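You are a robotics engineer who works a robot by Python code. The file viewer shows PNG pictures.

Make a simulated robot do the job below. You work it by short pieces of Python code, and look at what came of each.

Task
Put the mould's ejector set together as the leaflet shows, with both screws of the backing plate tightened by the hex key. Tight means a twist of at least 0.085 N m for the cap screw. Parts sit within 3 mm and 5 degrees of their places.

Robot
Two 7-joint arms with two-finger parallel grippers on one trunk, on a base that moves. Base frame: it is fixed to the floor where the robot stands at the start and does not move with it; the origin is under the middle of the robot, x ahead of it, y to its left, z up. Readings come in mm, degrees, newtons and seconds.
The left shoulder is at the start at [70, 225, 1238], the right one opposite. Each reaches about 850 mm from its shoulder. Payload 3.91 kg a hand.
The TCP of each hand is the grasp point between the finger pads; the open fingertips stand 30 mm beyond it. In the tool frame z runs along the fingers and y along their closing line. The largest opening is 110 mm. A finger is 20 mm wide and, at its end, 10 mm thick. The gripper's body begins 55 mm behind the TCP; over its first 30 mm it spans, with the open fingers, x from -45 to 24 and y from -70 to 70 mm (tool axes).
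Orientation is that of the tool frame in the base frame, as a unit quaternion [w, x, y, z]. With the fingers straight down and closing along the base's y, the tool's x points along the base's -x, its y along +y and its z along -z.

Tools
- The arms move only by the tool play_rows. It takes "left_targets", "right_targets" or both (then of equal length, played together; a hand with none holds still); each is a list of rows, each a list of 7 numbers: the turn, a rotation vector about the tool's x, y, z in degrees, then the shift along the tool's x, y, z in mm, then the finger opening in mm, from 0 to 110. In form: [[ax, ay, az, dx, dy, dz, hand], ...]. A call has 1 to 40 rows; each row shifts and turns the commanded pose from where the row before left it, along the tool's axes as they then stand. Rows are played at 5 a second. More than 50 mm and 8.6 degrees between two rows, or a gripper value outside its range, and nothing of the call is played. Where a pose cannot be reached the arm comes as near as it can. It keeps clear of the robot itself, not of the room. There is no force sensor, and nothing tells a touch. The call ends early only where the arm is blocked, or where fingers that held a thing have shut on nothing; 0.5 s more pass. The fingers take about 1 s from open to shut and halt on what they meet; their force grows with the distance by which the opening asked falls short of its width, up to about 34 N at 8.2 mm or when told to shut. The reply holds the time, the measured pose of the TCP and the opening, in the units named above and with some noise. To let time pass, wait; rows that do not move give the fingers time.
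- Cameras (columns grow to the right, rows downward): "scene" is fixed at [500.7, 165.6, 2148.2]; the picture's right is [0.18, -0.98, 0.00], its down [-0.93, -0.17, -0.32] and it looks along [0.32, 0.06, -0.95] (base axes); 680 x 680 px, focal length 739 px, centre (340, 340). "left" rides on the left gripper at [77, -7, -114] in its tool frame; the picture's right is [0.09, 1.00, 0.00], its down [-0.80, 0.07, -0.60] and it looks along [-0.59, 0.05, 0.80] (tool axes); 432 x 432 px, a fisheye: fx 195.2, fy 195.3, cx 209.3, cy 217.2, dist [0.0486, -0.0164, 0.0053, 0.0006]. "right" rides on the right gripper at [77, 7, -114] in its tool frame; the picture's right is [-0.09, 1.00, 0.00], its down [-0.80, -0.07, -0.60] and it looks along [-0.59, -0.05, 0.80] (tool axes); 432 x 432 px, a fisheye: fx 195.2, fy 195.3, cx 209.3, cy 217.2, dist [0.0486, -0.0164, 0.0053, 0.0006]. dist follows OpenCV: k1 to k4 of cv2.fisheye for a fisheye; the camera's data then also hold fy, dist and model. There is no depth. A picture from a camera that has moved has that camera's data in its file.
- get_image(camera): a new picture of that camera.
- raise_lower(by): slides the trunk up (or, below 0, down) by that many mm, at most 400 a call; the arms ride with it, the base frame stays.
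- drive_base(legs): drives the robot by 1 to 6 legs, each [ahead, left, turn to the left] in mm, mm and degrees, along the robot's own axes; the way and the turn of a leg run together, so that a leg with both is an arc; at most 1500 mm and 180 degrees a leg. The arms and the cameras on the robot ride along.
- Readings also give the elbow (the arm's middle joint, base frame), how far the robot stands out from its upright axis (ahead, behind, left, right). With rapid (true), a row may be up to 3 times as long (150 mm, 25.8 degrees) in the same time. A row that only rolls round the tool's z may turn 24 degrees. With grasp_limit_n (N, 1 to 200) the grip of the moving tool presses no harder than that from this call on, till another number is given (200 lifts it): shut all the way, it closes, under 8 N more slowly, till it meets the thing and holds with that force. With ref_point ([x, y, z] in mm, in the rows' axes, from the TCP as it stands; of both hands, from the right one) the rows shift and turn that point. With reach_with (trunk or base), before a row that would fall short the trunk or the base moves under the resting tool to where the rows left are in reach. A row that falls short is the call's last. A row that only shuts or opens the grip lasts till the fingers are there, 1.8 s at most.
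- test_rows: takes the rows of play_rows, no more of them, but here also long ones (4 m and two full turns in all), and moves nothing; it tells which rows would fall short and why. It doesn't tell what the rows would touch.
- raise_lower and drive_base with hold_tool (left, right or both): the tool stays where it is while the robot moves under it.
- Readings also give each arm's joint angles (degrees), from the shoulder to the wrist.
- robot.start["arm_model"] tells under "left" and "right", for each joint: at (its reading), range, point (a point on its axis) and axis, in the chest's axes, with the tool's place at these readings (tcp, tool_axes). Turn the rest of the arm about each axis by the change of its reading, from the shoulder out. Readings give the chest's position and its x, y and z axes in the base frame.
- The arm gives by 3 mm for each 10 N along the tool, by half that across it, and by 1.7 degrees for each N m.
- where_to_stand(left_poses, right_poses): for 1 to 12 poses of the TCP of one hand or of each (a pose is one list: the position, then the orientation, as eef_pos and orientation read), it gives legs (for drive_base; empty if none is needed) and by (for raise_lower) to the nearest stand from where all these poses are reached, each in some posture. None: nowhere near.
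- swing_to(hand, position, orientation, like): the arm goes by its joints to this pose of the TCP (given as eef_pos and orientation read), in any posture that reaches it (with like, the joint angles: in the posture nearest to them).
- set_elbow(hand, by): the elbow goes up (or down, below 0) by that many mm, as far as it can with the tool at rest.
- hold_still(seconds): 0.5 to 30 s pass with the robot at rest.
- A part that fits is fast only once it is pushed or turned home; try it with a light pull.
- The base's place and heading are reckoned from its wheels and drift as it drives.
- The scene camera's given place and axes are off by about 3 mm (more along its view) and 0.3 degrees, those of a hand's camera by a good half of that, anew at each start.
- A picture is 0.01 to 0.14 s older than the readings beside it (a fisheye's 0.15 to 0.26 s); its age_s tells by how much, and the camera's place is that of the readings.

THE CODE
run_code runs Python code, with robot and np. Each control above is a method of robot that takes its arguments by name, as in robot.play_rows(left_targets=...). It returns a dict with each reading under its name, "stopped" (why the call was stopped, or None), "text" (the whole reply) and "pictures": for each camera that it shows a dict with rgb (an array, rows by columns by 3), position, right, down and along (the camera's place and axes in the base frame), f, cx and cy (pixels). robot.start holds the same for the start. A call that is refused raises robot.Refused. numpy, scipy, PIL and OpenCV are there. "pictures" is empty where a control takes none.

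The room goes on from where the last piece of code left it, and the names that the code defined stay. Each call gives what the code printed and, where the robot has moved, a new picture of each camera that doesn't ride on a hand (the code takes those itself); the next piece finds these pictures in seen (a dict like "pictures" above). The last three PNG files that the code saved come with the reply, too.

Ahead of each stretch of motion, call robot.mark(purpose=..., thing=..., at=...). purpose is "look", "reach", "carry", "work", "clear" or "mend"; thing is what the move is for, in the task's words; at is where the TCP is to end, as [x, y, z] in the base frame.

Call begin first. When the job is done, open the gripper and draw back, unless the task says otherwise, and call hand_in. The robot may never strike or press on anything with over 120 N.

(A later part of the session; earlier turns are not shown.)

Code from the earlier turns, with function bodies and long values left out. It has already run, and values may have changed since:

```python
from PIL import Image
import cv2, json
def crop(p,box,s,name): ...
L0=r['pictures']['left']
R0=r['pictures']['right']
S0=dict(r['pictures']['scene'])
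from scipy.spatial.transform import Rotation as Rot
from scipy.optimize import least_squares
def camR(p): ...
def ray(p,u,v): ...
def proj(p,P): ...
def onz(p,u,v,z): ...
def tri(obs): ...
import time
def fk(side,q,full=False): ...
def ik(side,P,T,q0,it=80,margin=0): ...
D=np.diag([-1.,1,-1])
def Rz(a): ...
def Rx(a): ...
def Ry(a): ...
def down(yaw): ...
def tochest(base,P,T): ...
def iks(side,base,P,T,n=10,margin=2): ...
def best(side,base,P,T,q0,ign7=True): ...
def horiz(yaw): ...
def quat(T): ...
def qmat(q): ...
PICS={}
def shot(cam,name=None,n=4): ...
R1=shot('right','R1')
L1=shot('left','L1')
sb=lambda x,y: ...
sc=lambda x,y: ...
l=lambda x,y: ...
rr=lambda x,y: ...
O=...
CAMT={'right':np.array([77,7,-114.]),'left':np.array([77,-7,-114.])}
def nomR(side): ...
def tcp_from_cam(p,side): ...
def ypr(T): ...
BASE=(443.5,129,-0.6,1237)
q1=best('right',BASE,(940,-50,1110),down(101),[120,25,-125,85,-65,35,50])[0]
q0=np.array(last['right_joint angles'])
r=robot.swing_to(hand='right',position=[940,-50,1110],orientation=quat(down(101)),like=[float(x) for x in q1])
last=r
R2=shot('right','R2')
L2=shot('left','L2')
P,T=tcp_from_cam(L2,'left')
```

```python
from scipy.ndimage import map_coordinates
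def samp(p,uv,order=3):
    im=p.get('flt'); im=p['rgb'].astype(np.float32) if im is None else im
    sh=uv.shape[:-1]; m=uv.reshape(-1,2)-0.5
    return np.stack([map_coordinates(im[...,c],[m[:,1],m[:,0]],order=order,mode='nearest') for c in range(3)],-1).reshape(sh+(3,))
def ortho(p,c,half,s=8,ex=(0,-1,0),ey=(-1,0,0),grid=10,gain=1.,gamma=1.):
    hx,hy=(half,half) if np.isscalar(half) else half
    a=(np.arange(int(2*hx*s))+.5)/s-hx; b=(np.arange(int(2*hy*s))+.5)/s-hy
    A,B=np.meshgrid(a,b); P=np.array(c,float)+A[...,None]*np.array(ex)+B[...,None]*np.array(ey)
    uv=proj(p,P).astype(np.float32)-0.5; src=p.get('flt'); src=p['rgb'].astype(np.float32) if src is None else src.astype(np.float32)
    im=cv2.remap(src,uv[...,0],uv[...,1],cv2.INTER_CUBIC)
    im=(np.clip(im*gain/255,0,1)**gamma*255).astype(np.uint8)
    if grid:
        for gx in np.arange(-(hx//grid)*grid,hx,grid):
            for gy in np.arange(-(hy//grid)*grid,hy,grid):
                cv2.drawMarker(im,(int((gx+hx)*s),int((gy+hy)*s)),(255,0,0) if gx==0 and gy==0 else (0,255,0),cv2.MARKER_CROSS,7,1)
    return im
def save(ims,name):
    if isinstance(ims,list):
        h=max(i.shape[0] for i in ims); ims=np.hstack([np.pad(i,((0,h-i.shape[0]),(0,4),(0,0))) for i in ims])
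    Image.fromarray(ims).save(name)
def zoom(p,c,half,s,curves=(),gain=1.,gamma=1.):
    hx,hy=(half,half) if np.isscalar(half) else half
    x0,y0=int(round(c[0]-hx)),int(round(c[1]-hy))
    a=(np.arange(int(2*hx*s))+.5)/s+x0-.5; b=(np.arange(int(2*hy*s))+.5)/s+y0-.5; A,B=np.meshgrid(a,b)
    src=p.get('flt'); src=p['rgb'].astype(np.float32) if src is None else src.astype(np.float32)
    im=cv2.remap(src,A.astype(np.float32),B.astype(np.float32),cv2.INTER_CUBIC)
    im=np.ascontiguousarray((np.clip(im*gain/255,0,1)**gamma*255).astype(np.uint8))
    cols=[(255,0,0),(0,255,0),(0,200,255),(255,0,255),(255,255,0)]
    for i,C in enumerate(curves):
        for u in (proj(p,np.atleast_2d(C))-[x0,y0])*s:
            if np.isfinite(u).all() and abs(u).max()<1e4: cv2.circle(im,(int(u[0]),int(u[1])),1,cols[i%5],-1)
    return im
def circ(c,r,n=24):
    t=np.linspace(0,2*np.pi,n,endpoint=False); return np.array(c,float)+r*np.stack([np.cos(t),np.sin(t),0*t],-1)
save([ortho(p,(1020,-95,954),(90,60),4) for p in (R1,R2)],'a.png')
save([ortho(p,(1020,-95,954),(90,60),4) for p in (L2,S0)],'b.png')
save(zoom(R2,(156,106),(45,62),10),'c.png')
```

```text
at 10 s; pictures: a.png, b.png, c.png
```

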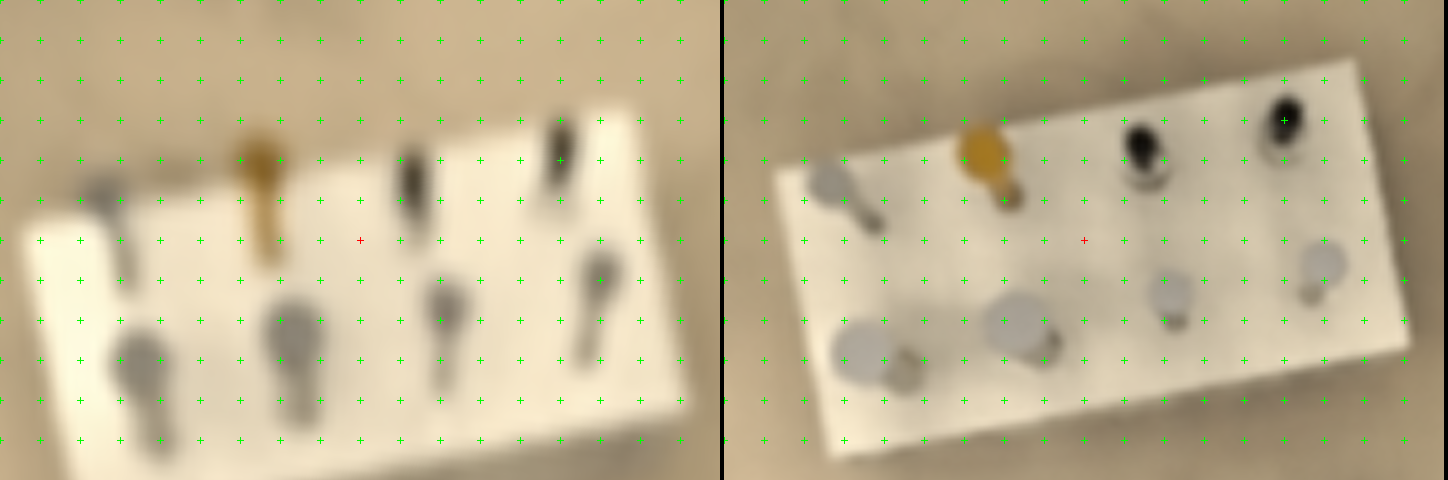

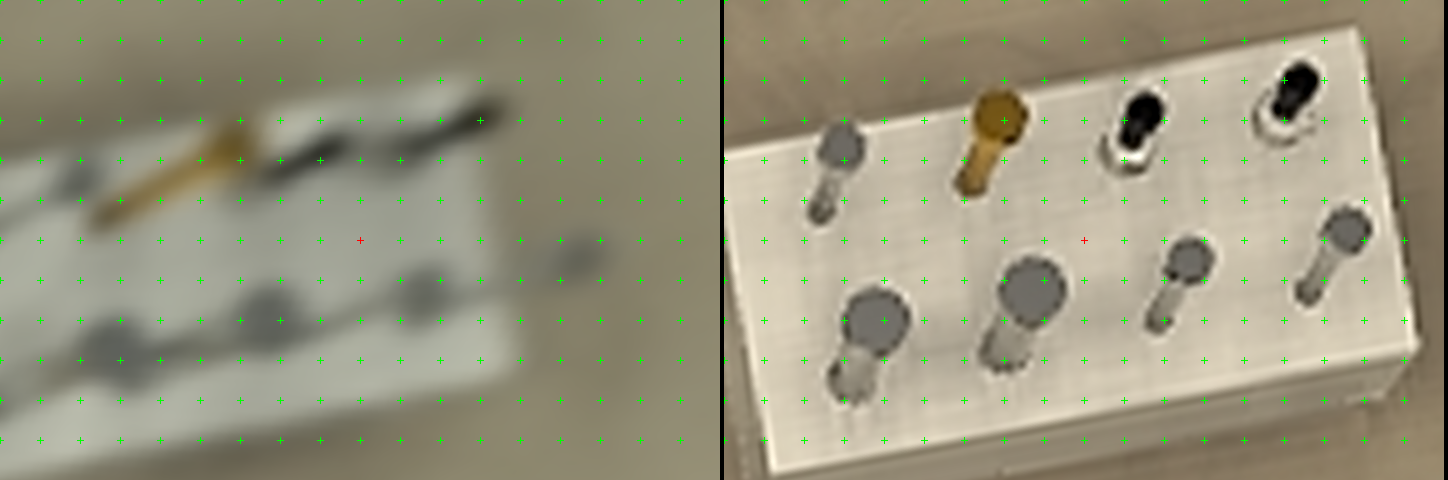

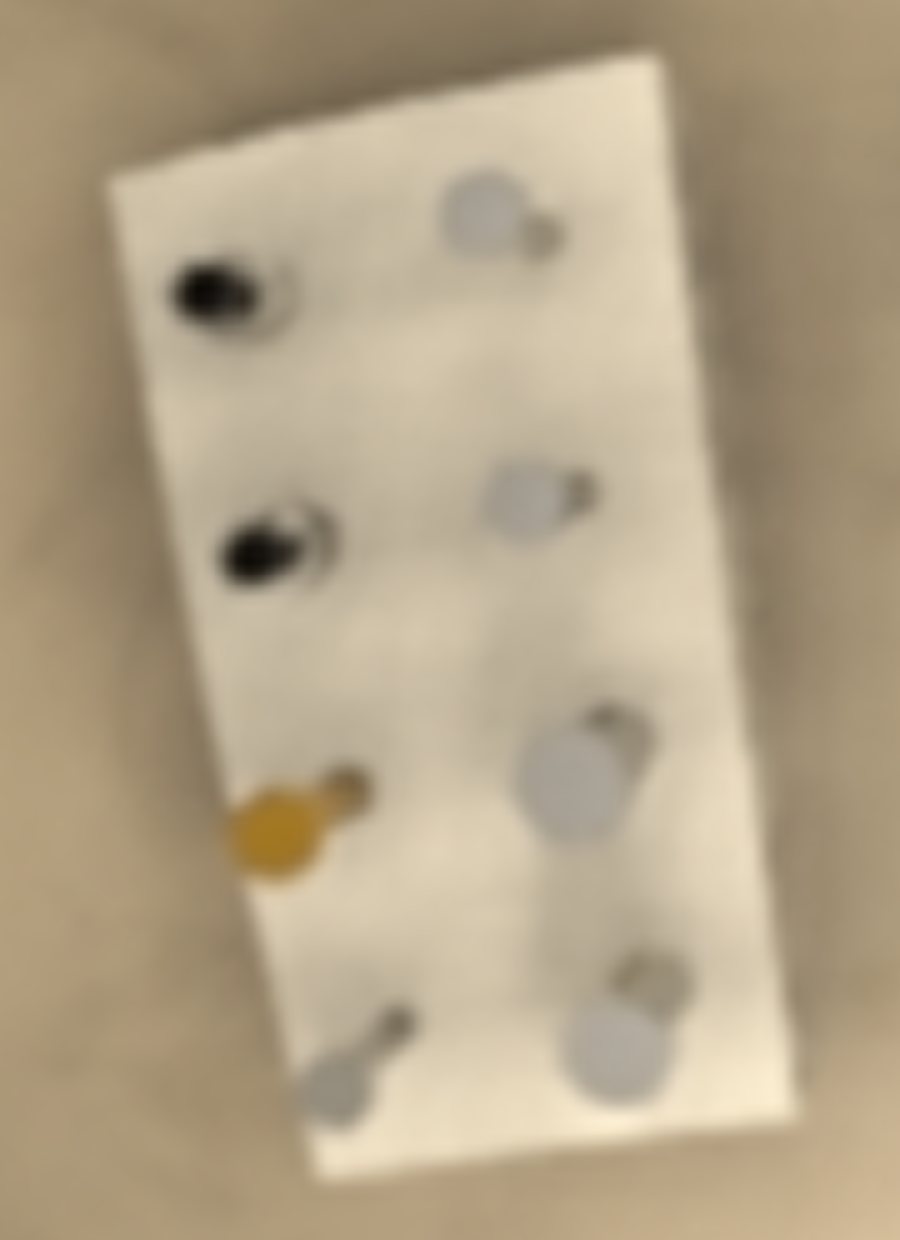

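```python
from scipy.spatial.transform import Slerp
CMD={'right':[np.array([940,-50,1110.]),down(101),110.],'left':[np.array([921.1,313.8,1190.2]),down(-0.65)@Ry(0.0),110.]}
LOG=[]
def mkrows(side,wps,step=35,astep=7.5,blend=25,nmin=1,ease=True):
    """wps: list of (P,T or None,grip or None); one flowing path with rounded corners"""
    P0,T0,g0=CMD[side]; Ps=[P0];Ts=[T0];gs=[g0]
    for w in wps:
        Ps.append(np.array(w[0],float)); Ts.append(Ts[-1] if w[1] is None else w[1]); gs.append(gs[-1] if w[2] is None else float(w[2]))
    cost=[]
    for i in range(len(wps)):
        rv=np.degrees(Rot.from_matrix(Ts[i].T@Ts[i+1]).as_rotvec())
        cost.append(max(np.linalg.norm(Ps[i+1]-Ps[i])/step,np.linalg.norm(rv)/astep,1e-3))
    s=np.r_[0,np.cumsum(cost)]; Ps=np.array(Ps); sl=Slerp(s,Rot.from_matrix(np.array(Ts)))
    lin=lambda x: np.array([np.interp(x,s,Ps[:,k]) for k in range(3)])
    def pos(x):
        for i in range(1,len(s)-1):
            b=min(blend/step,cost[i-1]/2,cost[i]/2)
            if abs(x-s[i])<b:
                u=(x-s[i]+b)/(2*b); return (1-u)**2*lin(s[i]-b)+2*u*(1-u)*Ps[i]+u*u*lin(s[i]+b)
        return lin(x)
    if ease and s[-1]>1.0:
        n=max(int(np.ceil(s[-1]))+1,nmin); w=np.ones(n); w[0]=w[-1]=.5
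    else:
        n=max(int(np.ceil(s[-1]-1e-6)),nmin); w=np.ones(n)
    xs=np.minimum(np.cumsum(w)/w.sum()*s[-1],s[-1]); rows=[]; P,T=P0,T0
    for x in xs:
        Pn,Tn=pos(x),sl(x).as_matrix()
        rows.append([float(v) for v in np.r_[np.degrees(Rot.from_matrix(T.T@Tn).as_rotvec()),T.T@(Pn-P),np.interp(x,s,gs)]]); P,T=Pn,Tn
    return rows,[Ps[-1],Ts[-1],gs[-1]]
def report(side):
    print(side,'cmd',CMD[side][0],ypr(CMD[side][1]),'meas',last[side+'_eef_pos'],ypr(qmat(last[side+'_orientation'])),'w',last[side+'_grip_width'],'j',last[side+'_joint angles'],'chest',last['chest position'][2],'t',last['clock'])
def go(side,wps,limit=None,quiet=False,**kw):
    global last
    rows,end=mkrows(side,wps,**kw); assert len(rows)<=40,len(rows)
    a={side+'_targets':rows}
    if limit: a['grasp_limit_n']=limit
    r=robot.play_rows(**a); last=r; CMD[side]=end
    LOG.append((side,[np.copy(e) for e in end],{k:v for k,v in r.items() if k!='pictures'}))
    extra=[k for k in r if k not in robot.start]
    if r['stopped'] or extra: print('!!',r['stopped'],{k:r[k] for k in extra})
    if not quiet: report(side)
    return r
_shot=shot
def shot(cam,name=None,n=4):
    p=_shot(cam,name,n)
    if cam!='scene': p['cmd']=[np.copy(e) for e in CMD[cam]]; p['rd']={k:v for k,v in last.items() if k!='pictures'}
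    return p
R2['cmd']=[np.copy(e) for e in CMD['right']]
robot.mark(purpose='reach',thing='first large pin in the rack',at=[992.5,-38.8,1000])
r=go('right',[((992.5,-38.8,1000),None,34)]); print(r['pictures'].keys())
R3=shot('right','R3'); P,T=tcp_from_cam(R3,'right'); print(P,ypr(T),R3['n'])
crop(R3,(0,0,432,432),2.5,'a.png'); save(zoom(R3,(210,165),(60,60),9,[circ((992.5,-38.8,950),8.5)]),'b.png')
```

```text
!! None {"right joints allow a turn about the tool's z of": [130.0, -230.0]}
right cmd [ 992.5  -38.8 1000. ] [101.   0.   0.] meas [993.6, -37.9, 999.7] [100.87   0.     0.  ] w 33.4 j [116.6, 24.2, -126.9, 85.7, -66.3, 25.7, 47.5] chest 1237.7 t 12.3
dict_keys([])
[991.87 -37.31 999.83] [101.05   0.05   0.08] 3
at 12 s; pictures: scene, a.png, b.png
```

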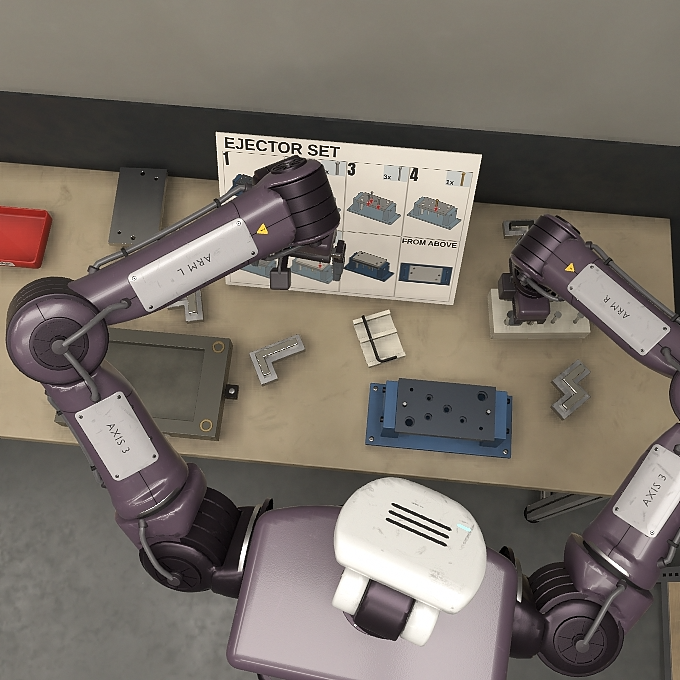

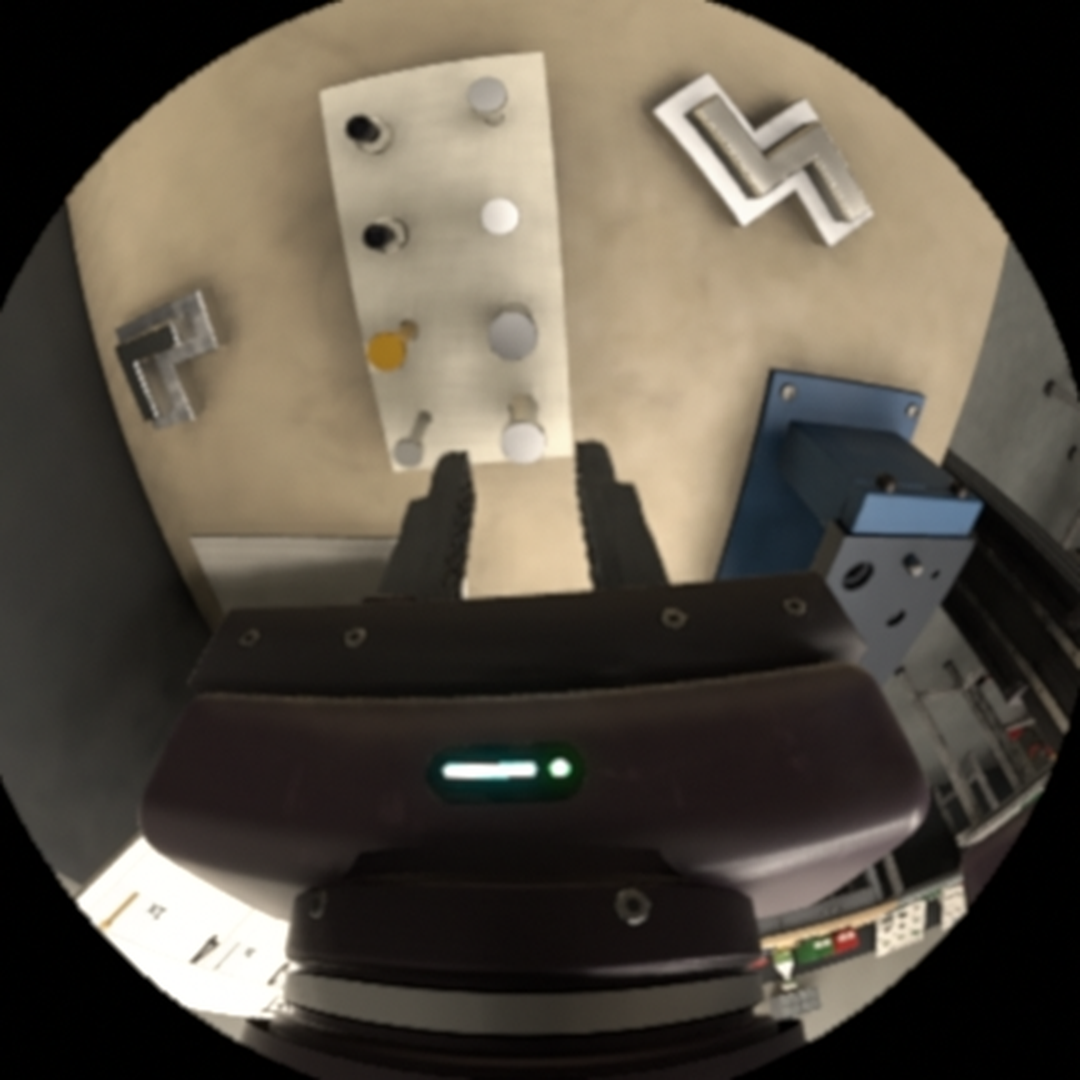

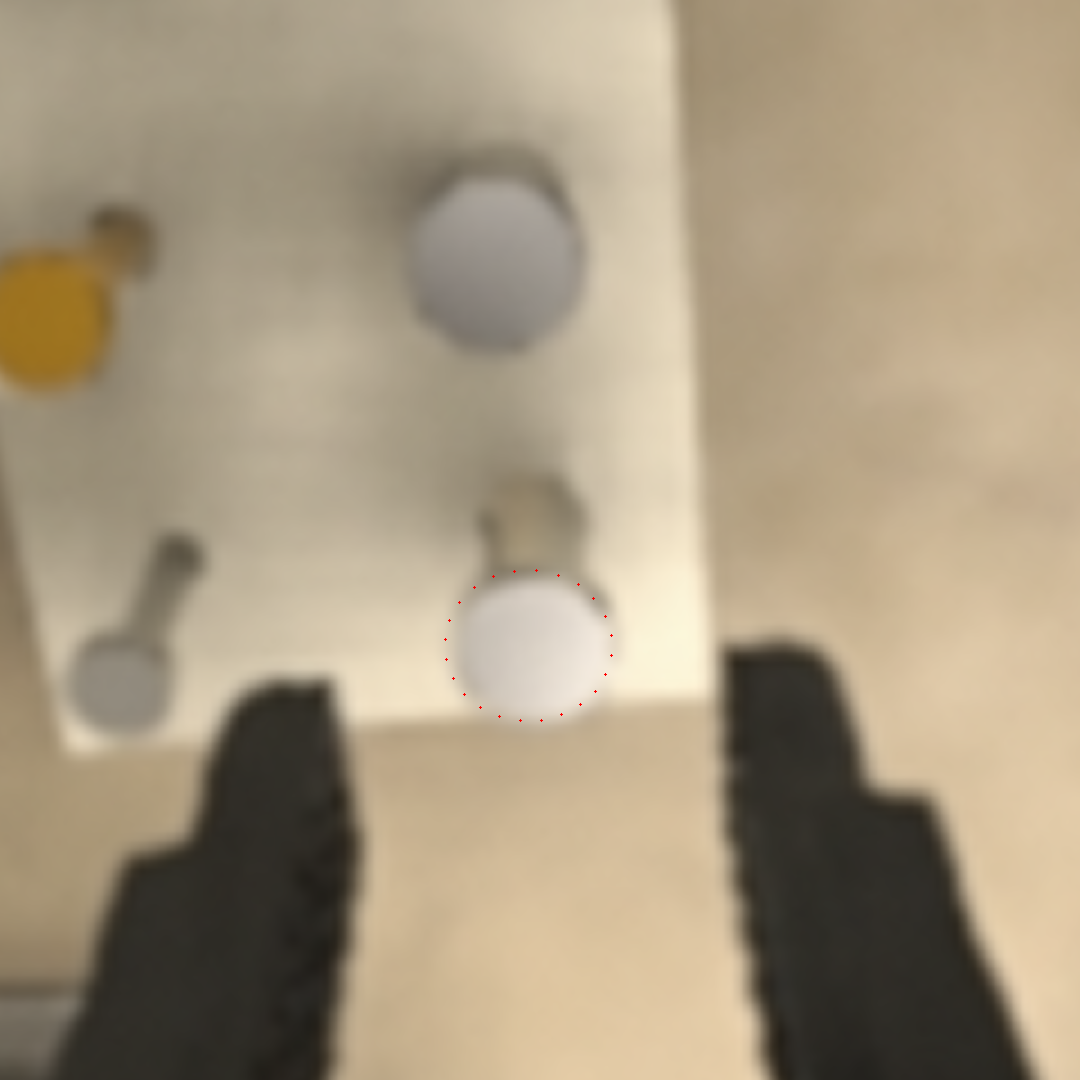

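```python
def toolcam(p,side,t=None,R=None):
    q=dict(p); R=nomR(side) if R is None else R; q['position']=CAMT[side] if t is None else t; q['right'],q['down'],q['along']=R.T; return q
def seg(a,b,n=15): return np.linspace(np.array(a,float),np.array(b,float),n)
def fingers(w):
    C=[]
    for s in (-1,1):
        y=s*w/2; C+= [seg((10,y,-30),(10,y,30),31),seg((10,y,30),(-10,y,30),11),seg((-10,y,30),(-10,y,-30),31),seg((10,y,30),(10,y+s*10,30),6)]
    return np.vstack(C)
save(zoom(toolcam(R3,'right'),(210,205),(62,42),11,[fingers(33.4)],gamma=.6),'a.png')
save(zoom(toolcam(R1,'right'),(210,210),(125,45),6,[fingers(110)],gamma=.6),'b.png')
save(zoom(toolcam(L1,'left'),(210,210),(125,45),6,[fingers(110)],gamma=.6),'c.png')
```

```text
at 12 s; pictures: a.png, b.png, c.png
```

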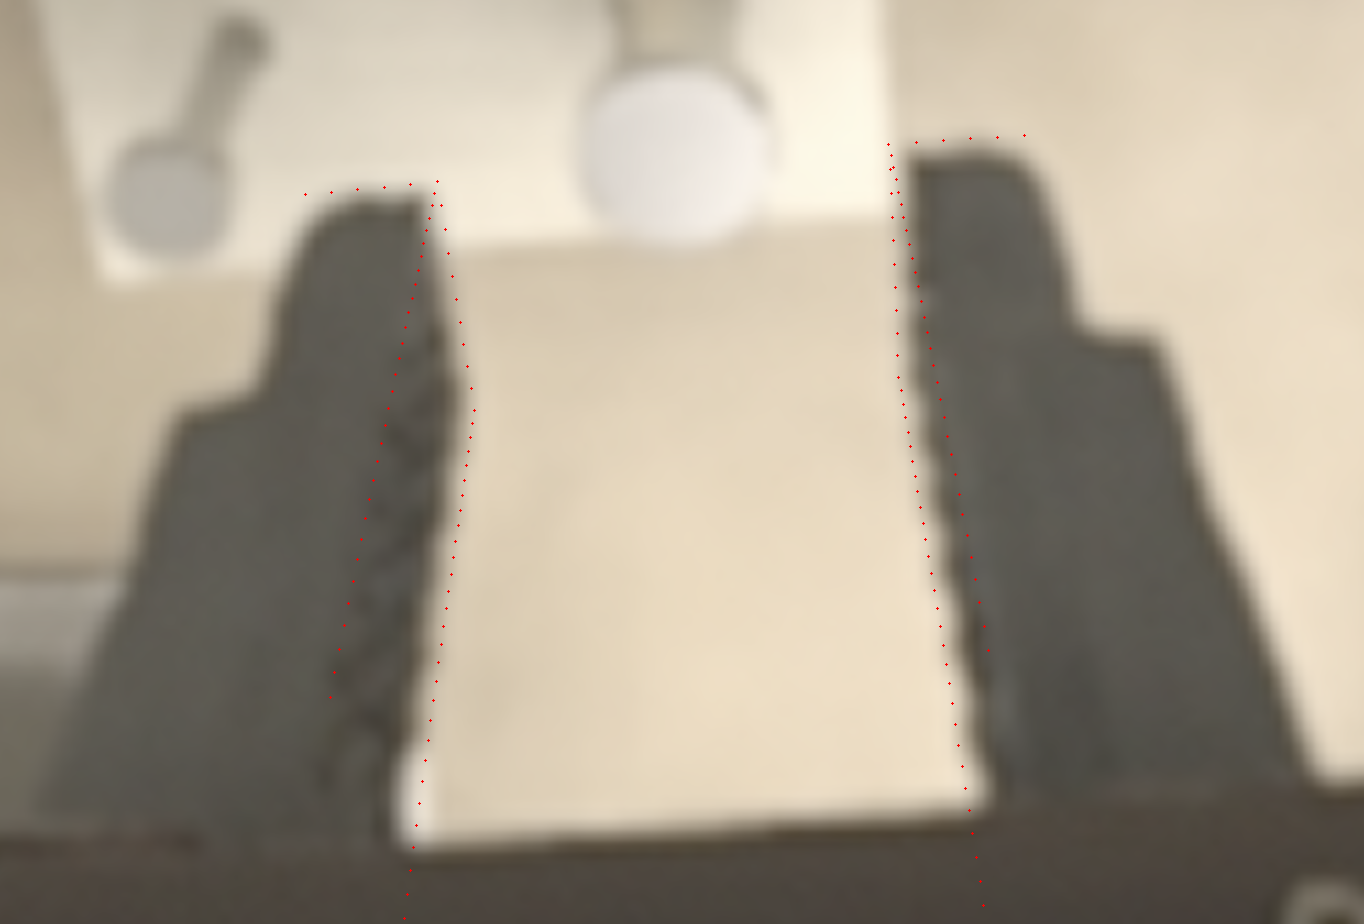

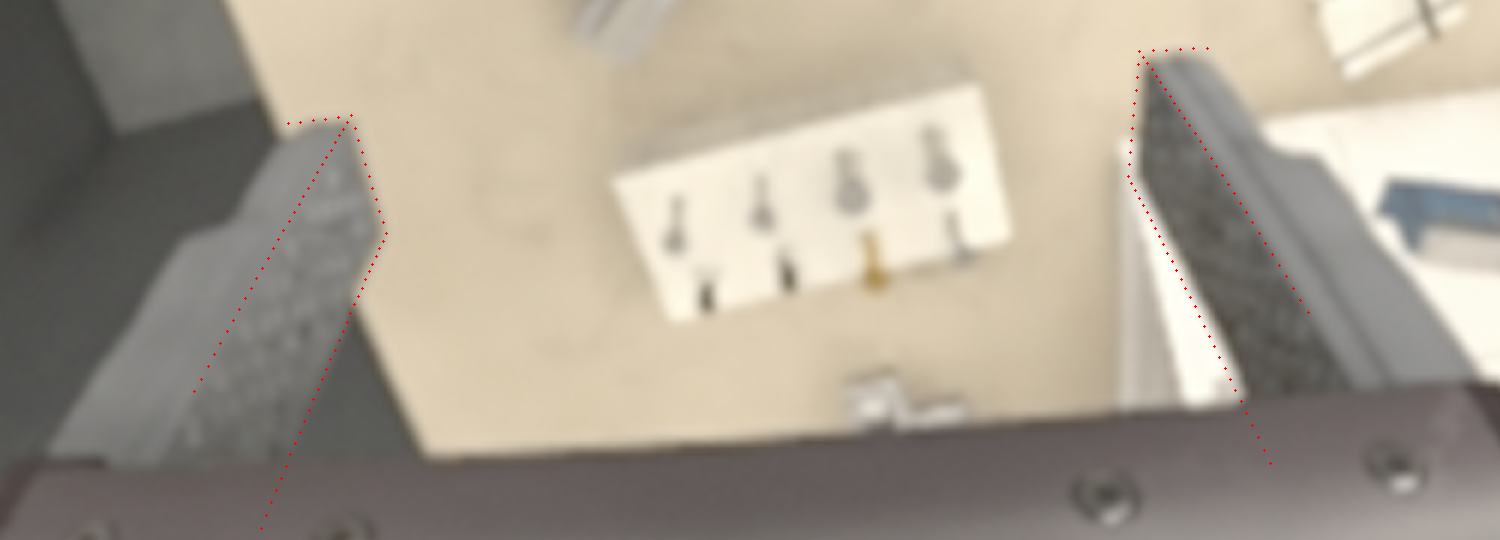

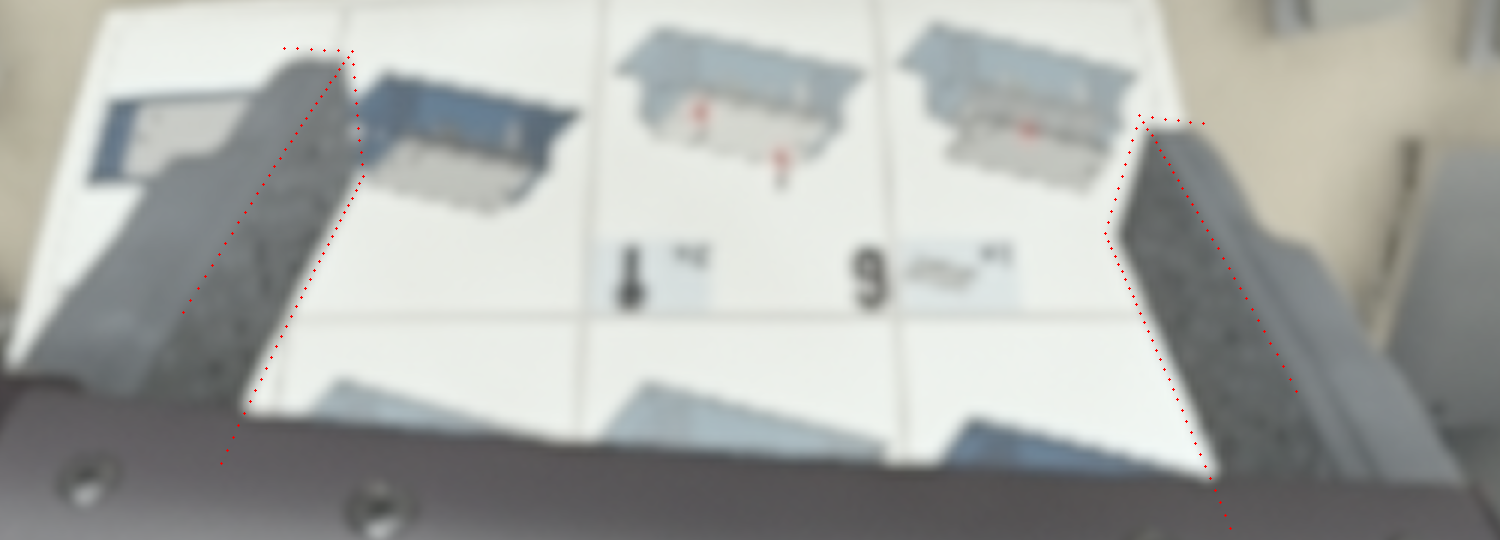

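```python
save([ortho(p,(1020,-95,950),(78,45),9) for p in (R3,)],'a.png')
JC=np.array([804,50,967.]); JA=5.1
jx=Rz(JA)@[0,-1,0]; jy=Rz(JA)@[1,0,0]
save(ortho(S0,JC+[7,-3,0],(88,52),8,ex=jx,ey=-jy,gamma=.6),'b.png')
save(np.vstack([ortho(p,JC,(88,52),6,ex=jx,ey=-jy,gamma=.6) for p in (R1,L2)]),'c.png')
```

```text
at 12 s; pictures: a.png, b.png, c.png
```

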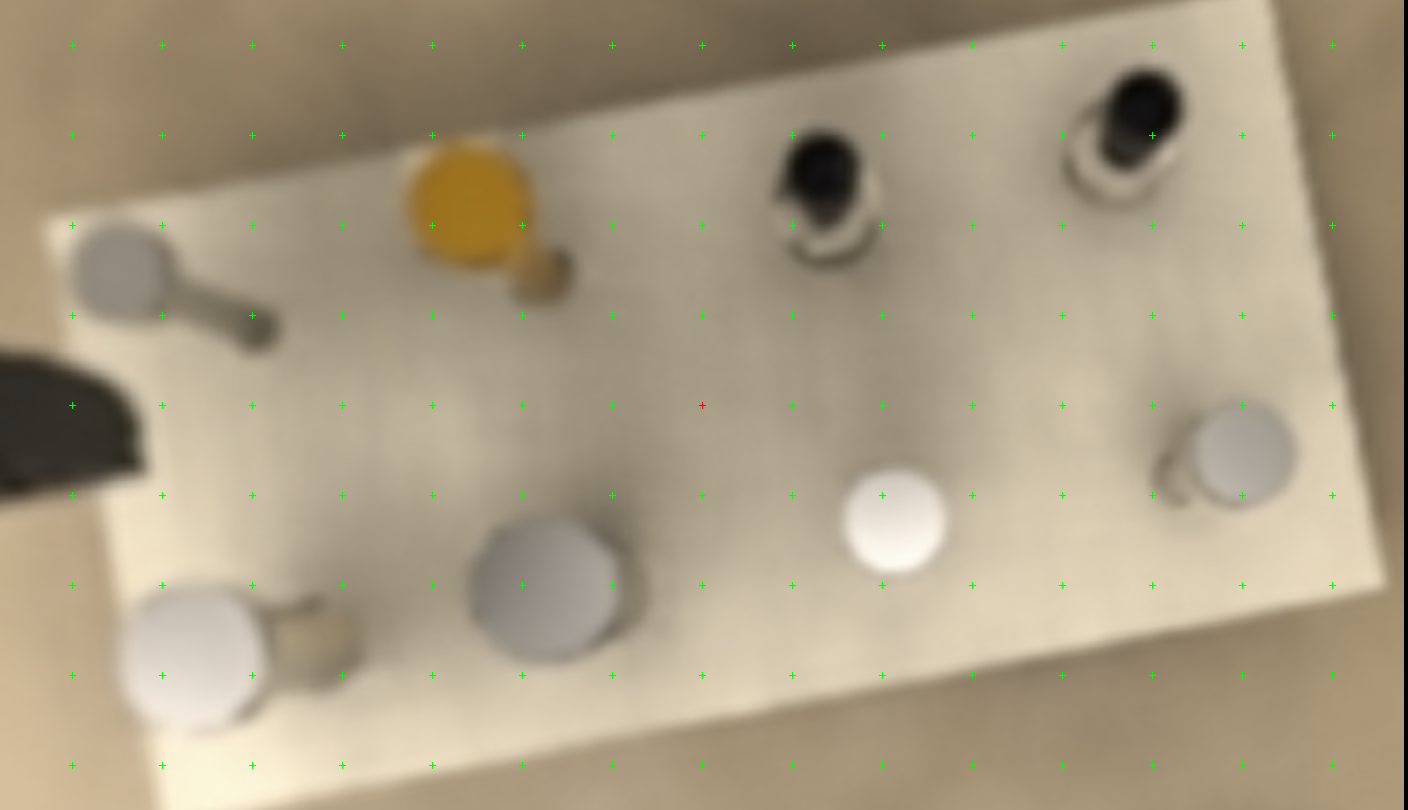

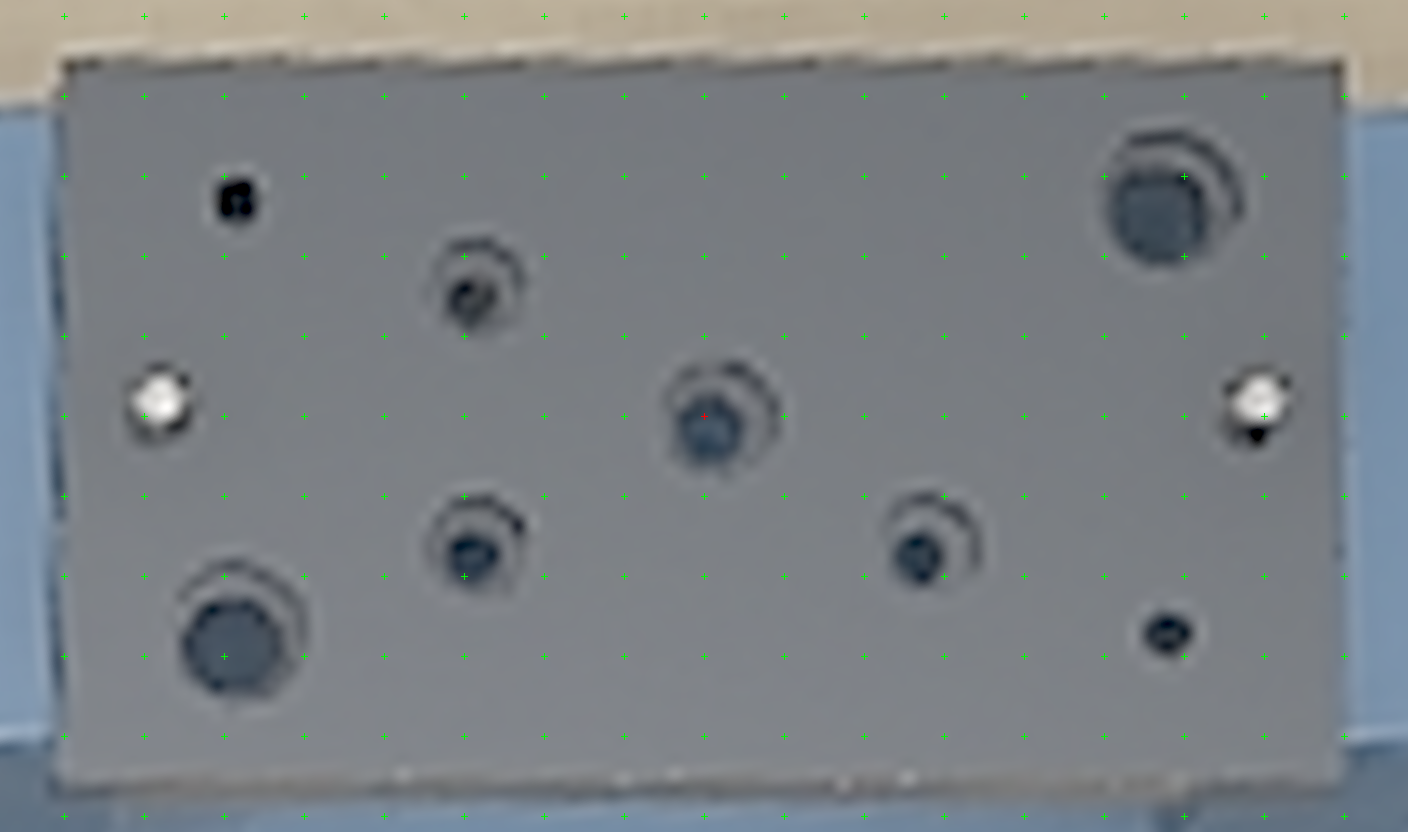

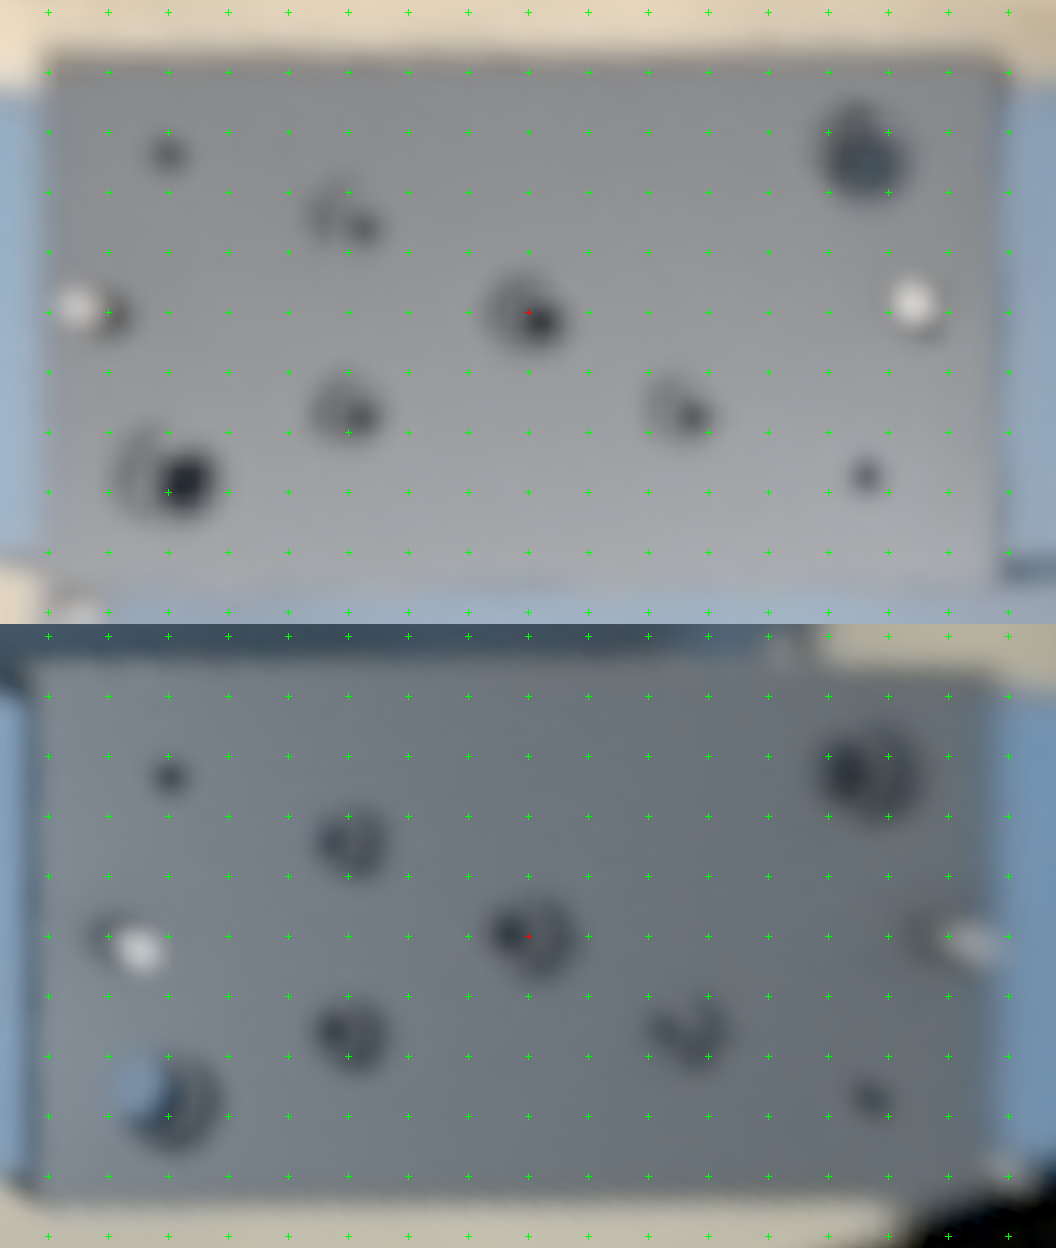

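```python
PICS['S0']=S0; S0['cam']='scene'
OBS={}
def addo(name,c,half,s,d,ex=(0,-1,0),ey=(-1,0,0),off=(0,0),sig=.3):
    hx,hy=(half,half) if np.isscalar(half) else half
    for k,(a,b) in d.items():
        P=np.array(c,float)+((a-off[0])/s-hx)*np.array(ex)+((b-off[1])/s-hy)*np.array(ey)
        OBS.setdefault(name,{})[k]=(proj(PICS[name],P),sig)
def addp(name,d,s=1,o=(0,0),sig=.4):
    for k,uv in d.items(): OBS.setdefault(name,{})[k]=(np.array(uv,float)/s+o,sig)
addo('R3',(1020,-95,950),(78,45),9,dict(P1=(192,660),P2=(545,589),E1=(895,521),E2=(1246,453),E3=(122,273),BR=(470,205),S1=(822,167),S2=(1146,105),rTL=(48,218),rBR=(1385,586)))
addo('R2',(1020,-95,954),(90,60),4,dict(P1=(863,352),P2=(1017,324),E1=(1171,294),E2=(1324,264),E3=(830,183),BR=(984,153),S1=(1141,141),S2=(1287,114),rTL=(775,171),rTR=(1354,59),rBL=(830,458),rBR=(1410,345)),off=(724,0))
addo('R1',(1020,-95,954),(90,60),4,dict(P1=(140,360),P2=(294,331),E1=(447,303),E2=(601,272),E3=(103,192),BR=(260,158)),sig=.5)
addo('L2',(1020,-95,954),(90,60),4,dict(P1=(118,349),P2=(270,316),E1=(426,292),E2=(582,257),E3=(80,181),BR=(238,145),S1=(330,152),S2=(487,118)),sig=.5)
addo('S0',(1020,-95,954),(90,60),4,dict(P1=(876,320),P2=(1033,290),E1=(1191,260),E2=(1348,230),E3=(842,144),BR=(1001,116),S1=(1145,111),S2=(1301,81),rTR=(1356,27),rBL=(772,473),rBR=(1420,347)),off=(724,0))
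addp('S0',dict(rTL=(132,166)),12,(480,275))
addo('S0',JC+[7,-3,0],(88,52),8,dict(sA=(236,201),sB=(1167,633),dA=(160,398),dB=(1259,398)),jx,-jy)
addo('R1',JC,(88,52),6,dict(sA=(168,155),sB=(866,476),dA=(78,306),dB=(912,303)),jx,-jy)
addo('L2',JC,(88,52),6,dict(sA=(170,777),sB=(871,1099),dA=(141,949),dB=(970,943)),jx,-jy,off=(0,624))
def blob(p,uv,sign=1,sg=1.5,rad=3):
    g=(p['flt'] if 'flt' in p else p['rgb'].astype(np.float32))[...,:2].mean(2)
    d=sign*(cv2.GaussianBlur(g,(0,0),sg)-cv2.GaussianBlur(g,(0,0),sg*1.6))
    a=np.arange(-rad,rad+.01,.05); A,B=np.meshgrid(a+uv[0],a+uv[1]); v=map_coordinates(d,[B-.5,A-.5],order=3); i=np.unravel_index(v.argmax(),v.shape)
    return np.array([A[i],B[i]])
for nm,d,s,o in [('S0',dict(bBL=(157,845),bBR=(827,909),bTL=(177,592)),5,(340,270)),('R1',dict(bBL=(787,231),bBR=(560,250),bTR=(574,339)),2.5,(0,0)),('L2',dict(bBL=(346,110),bTL=(353,215)),2.5,(0,0)),('R2',dict(bBR=(762,353),bTR=(645,342),dB=(740,461)),2.5,(0,0)),('R3',dict(bBR=(912,411),bTR=(789,392),dB=(917,569)),2.5,(0,0))]:
    addp(nm,{k:blob(PICS[nm],np.array(v)/s+o) for k,v in d.items()},sig=.6)
addp('R2',dict(sB=blob(R2,np.array([768,470])/2.5,-1,1,2)),sig=.3); addp('R3',dict(sB=blob(R3,np.array([935,575])/2.5,-1,1,2)),sig=.3)
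addp('R3',dict(rTR=(321,92)),2.5,sig=.5); addp('R1',dict(rBL=(619,449),rBR=(469,487),rTL=(635,511),rTR=(492,546)),2.5,sig=.6)
MOUNT={s:[CAMT[s].copy(),nomR(s)] for s in CAMT}
LM={}; POSE={}
def withpose(p,P,T,mount=None):
    t,R=MOUNT[p['cam']] if mount is None else mount
    q=dict(p); q['position']=P+T@t; q['right'],q['down'],q['along']=(T@R).T; q['tcp']=P; q['T']=T; return q
def prior(p):
    Ps=[p['eef']];Ts=[qmat(p['q'])]; a,b=tcp_from_cam(p,p['cam']); Ps.append(a);Ts.append(b)
    if 'cmd' in p and not p.get('contact'): Ps.append(p['cmd'][0]);Ts.append(p['cmd'][1])
    return np.mean(Ps,0),Rot.from_matrix(np.array(Ts)).mean().as_matrix()
def rv(v): return cv2.Rodrigues(np.radians(np.asarray(v,float)))[0]
TOOLOBS={'right':[(np.array([0,0,30.]),proj(toolcam(R3,'right'),[0,0,30.])+[.3,.1],(.2,.6))],'left':[(np.array([0,0,30.]),proj(toolcam(L1,'left'),[0,0,30.])+[.2,.5],(.3,.6))]}
EXTRA=[lambda L:[(np.linalg.norm(L['sA']-L['sB'])-np.hypot(116,54))/.4,(L['sA'][2]-L['sB'][2])/.3,(L['P1'][2]-L['P2'][2])/.1,(L['E1'][2]-L['E2'][2])/.1,(L['E1'][2]-L['E3'][2])/.2,(L['S1'][2]-L['S2'][2])/.1]]
def BA(names=None,verbose=True):
    names=list(OBS) if names is None else names
    cnt={}
    for n in names:
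        for k in OBS[n]: cnt[k]=cnt.get(k,0)+1
    lms=[k for k in cnt if cnt[k]>1]
    L0_=np.array([LM[k] if k in LM else tri([(PICS[n],*OBS[n][k][0]) for n in names if k in OBS[n]])[0] for k in lms])
    pri={n:(prior(PICS[n]) if PICS[n]['cam']!='scene' else (PICS[n]['position'],camR(PICS[n]))) for n in names}
    def unpack(x):
        M={s:[CAMT[s]+x[6*i:6*i+3],rv(x[6*i+3:6*i+6])@nomR(s)] for i,s in enumerate(('right','left'))}; M['scene']=[np.zeros(3),np.eye(3)]
        C={n:withpose(PICS[n],pri[n][0]+x[12+6*i:15+6*i],rv(x[15+6*i:18+6*i])@pri[n][1],M[PICS[n]['cam']]) for i,n in enumerate(names)}
        L=dict(zip(lms,L0_+x[12+6*len(names):].reshape(-1,3))); return M,C,L
    def f(x):
        M,C,L=unpack(x); e=[x[:12]/np.tile([1.8]*3+[.18]*3,2)]
        for i,n in enumerate(names):
            e.append(x[12+6*i:18+6*i]/np.array([10]*3+[.5]*3 if PICS[n]['cam']=='scene' else [.6]*3+[.12]*3))
            ks=[k for k in OBS[n] if k in L]
            e.append(((proj(C[n],[L[k] for k in ks])-[OBS[n][k][0] for k in ks])/np.array([OBS[n][k][1] for k in ks])[:,None]).ravel())
        for s in TOOLOBS:
            for X,uv,sg in TOOLOBS[s]: e.append((proj(toolcam(R3,s,*M[s]),X)-uv)/sg)
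        for g in EXTRA: e.append(g(L))
        return np.concatenate(e)
    s=least_squares(f,np.zeros(12+6*len(names)+3*len(lms)),loss='soft_l1',f_scale=2,max_nfev=15); M,C,L=unpack(s.x)
    MOUNT.update(M); LM.update(L); POSE.update(C); sd=np.sqrt(np.diag(np.linalg.inv(s.jac.T@s.jac)))
    if verbose:
        print('mount R',s.x[:6],sd[:6]);print('mount L',s.x[6:12],sd[6:12])
        for i,n in enumerate(names):
            rs={k:proj(C[n],L[k])-OBS[n][k][0] for k in OBS[n] if k in L}
            print(n,s.x[12+6*i:18+6*i],'tcp',C[n]['tcp'],'rms %.2f'%np.sqrt(np.mean(np.square(list(rs.values())))),{k:v.round(1).tolist() for k,v in rs.items() if abs(v).max()>.7})
        for i,k in enumerate(lms): print(k,L[k],sd[12+6*len(names)+3*i:][:3])
t0=time.time();BA();print(time.time()-t0)
```

```text
mount R [ 0.99  0.46 -3.37  0.22 -0.03  0.05] [0.88 0.46 1.5  0.14 0.12 0.14]
mount L [ 0.33  0.55 -0.36  0.33  0.02  0.03] [0.89 0.61 1.27 0.2  0.15 0.13]
R3 [-0.2   0.32  0.76 -0.06 -0.12 -0.04] tcp [ 992.46  -37.69 1000.6 ] rms 0.19 {}
R2 [ 0.35  0.49 -0.09  0.06  0.   -0.04] tcp [ 940.26  -49.07 1110.25] rms 0.21 {'dB': [-0.8, -0.1]}
R1 [-0.06  0.19  0.32  0.02 -0.05  0.06] tcp [ 820.83 -105.59 1261.02] rms 0.38 {'bBL': [-1.4, -0.8], 'rTL': [-0.5, 0.7]}
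L2 [ 0.26 -0.64  0.28 -0.14  0.01 -0.02] tcp [ 921.25  313.5  1191.08] rms 0.25 {}
S0 [ 0.68 -1.03 -2.89  0.16  0.24  0.  ] tcp [ 501.38  164.57 2145.31] rms 0.37 {'bBL': [-0.7, -1.8]}
P1 [992.97 -39.87 954.79] [0.52 0.72 1.66]
P2 [1000.51  -78.88  954.78] [0.54 0.74 1.67]
E1 [1007.93 -117.76  954.59] [0.57 0.8  1.72]
E2 [1015.39 -156.64  954.6 ] [0.62 0.88 1.72]
E3 [1035.98  -31.67  954.53] [0.61 0.77 1.72]
BR [1043.22  -70.71  955.2 ] [0.67 0.79 1.87]
S1 [1050.58 -109.31  943.11] [0.77 0.84 2.12]
S2 [1057.84 -147.92  943.11] [0.83 0.94 2.12]
rTL [1050.99   -3.57  918.93] [0.74 0.91 2.03]
rBR [1000.72 -184.17  920.03] [0.7  0.99 2.22]
bBR [768.81 -66.5  891.6 ] [1.02 0.93 2.1 ]
bTR [855.55 -57.76 886.81] [1.16 1.01 2.76]
dB [809.98 -16.6  981.04] [0.62 0.73 1.66]
sB [782.23  -9.74 972.57] [0.62 0.72 1.62]
rTR [1081.26 -168.08  921.22] [2.03 1.35 4.55]
rBL [968.45 -19.53 921.16] [0.7  0.82 2.2 ]
sA [825.38 110.51 972.49] [0.67 0.71 1.64]
dA [797.98 117.9  980.82] [0.7  0.77 1.79]
bBL [749.08 162.64 897.75] [1.29 1.28 3.76]
bTL [836.78 168.46 888.38] [1.27 1.28 4.85]
0.7040936946868896
at 12 s; pictures: none, as the robot has not moved
```

```python
robot.start["right joints allow a turn about the tool's z of"]=0; robot.start["left joints allow a turn about the tool's z of"]=0
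def play(side,segs,limit=None,quiet=False):
    """segs: list of (wps,kw) or a number (grip-only row); all in one call"""
    global last
    rows=[]; keep=CMD[side]
    for sg in segs:
        if np.isscalar(sg):
            rows.append([0,0,0,0,0,0,float(sg)]); CMD[side]=[CMD[side][0],CMD[side][1],float(sg)]
        else:
            rw,end=mkrows(side,sg[0],**sg[1]); rows+=rw; CMD[side]=end
    a={side+'_targets':rows}
    if limit: a['grasp_limit_n']=limit
    try: r=robot.play_rows(**a)
    except Exception: CMD[side]=keep; raise
    last=r; LOG.append((side,[np.copy(e) for e in CMD[side]],{k:v for k,v in r.items() if k!='pictures'}))
    extra=[k for k in r if k not in robot.start]
    if r['stopped'] or extra: print('!!',r['stopped'],{k:r[k] for k in extra})
    if not quiet: report(side)
    return r
def shot(cam,name=None,n=5):
    p=_shot(cam,name,n)
    if cam!='scene': p['cmd']=[np.copy(e) for e in CMD[cam]]; p['rd']={k:v for k,v in last.items() if k!='pictures'}
    return p
robot.mark(purpose='reach',thing='first large pin',at=[993,-40.5,974])
play('right',[([((993,-40.5,974),None,30)],dict(step=14)),0],limit=20)
R4=shot('right','R4'); print(tcp_from_cam(R4,'right')[0],R4['n'])
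crop(R4,(0,0,432,432),2.5,'a.png'); save(zoom(toolcam(R4,'right',*MOUNT['right']),(210,185),(45,40),12,[circ((0,0,21),8.5),fingers(R4['w'])],gamma=.7),'b.png')
```

```text
right cmd [993.  -40.5 974. ] [101.   0.   0.] meas [994.1, -40.2, 973.8] [100.87   0.     0.  ] w 15.9 j [113.6, 24.3, -127.5, 85.1, -64.4, 23.4, 47.5] chest 1237.7 t 14.7
[993.5  -40.48 974.11] 5
at 15 s; pictures: scene, a.png, b.png
```

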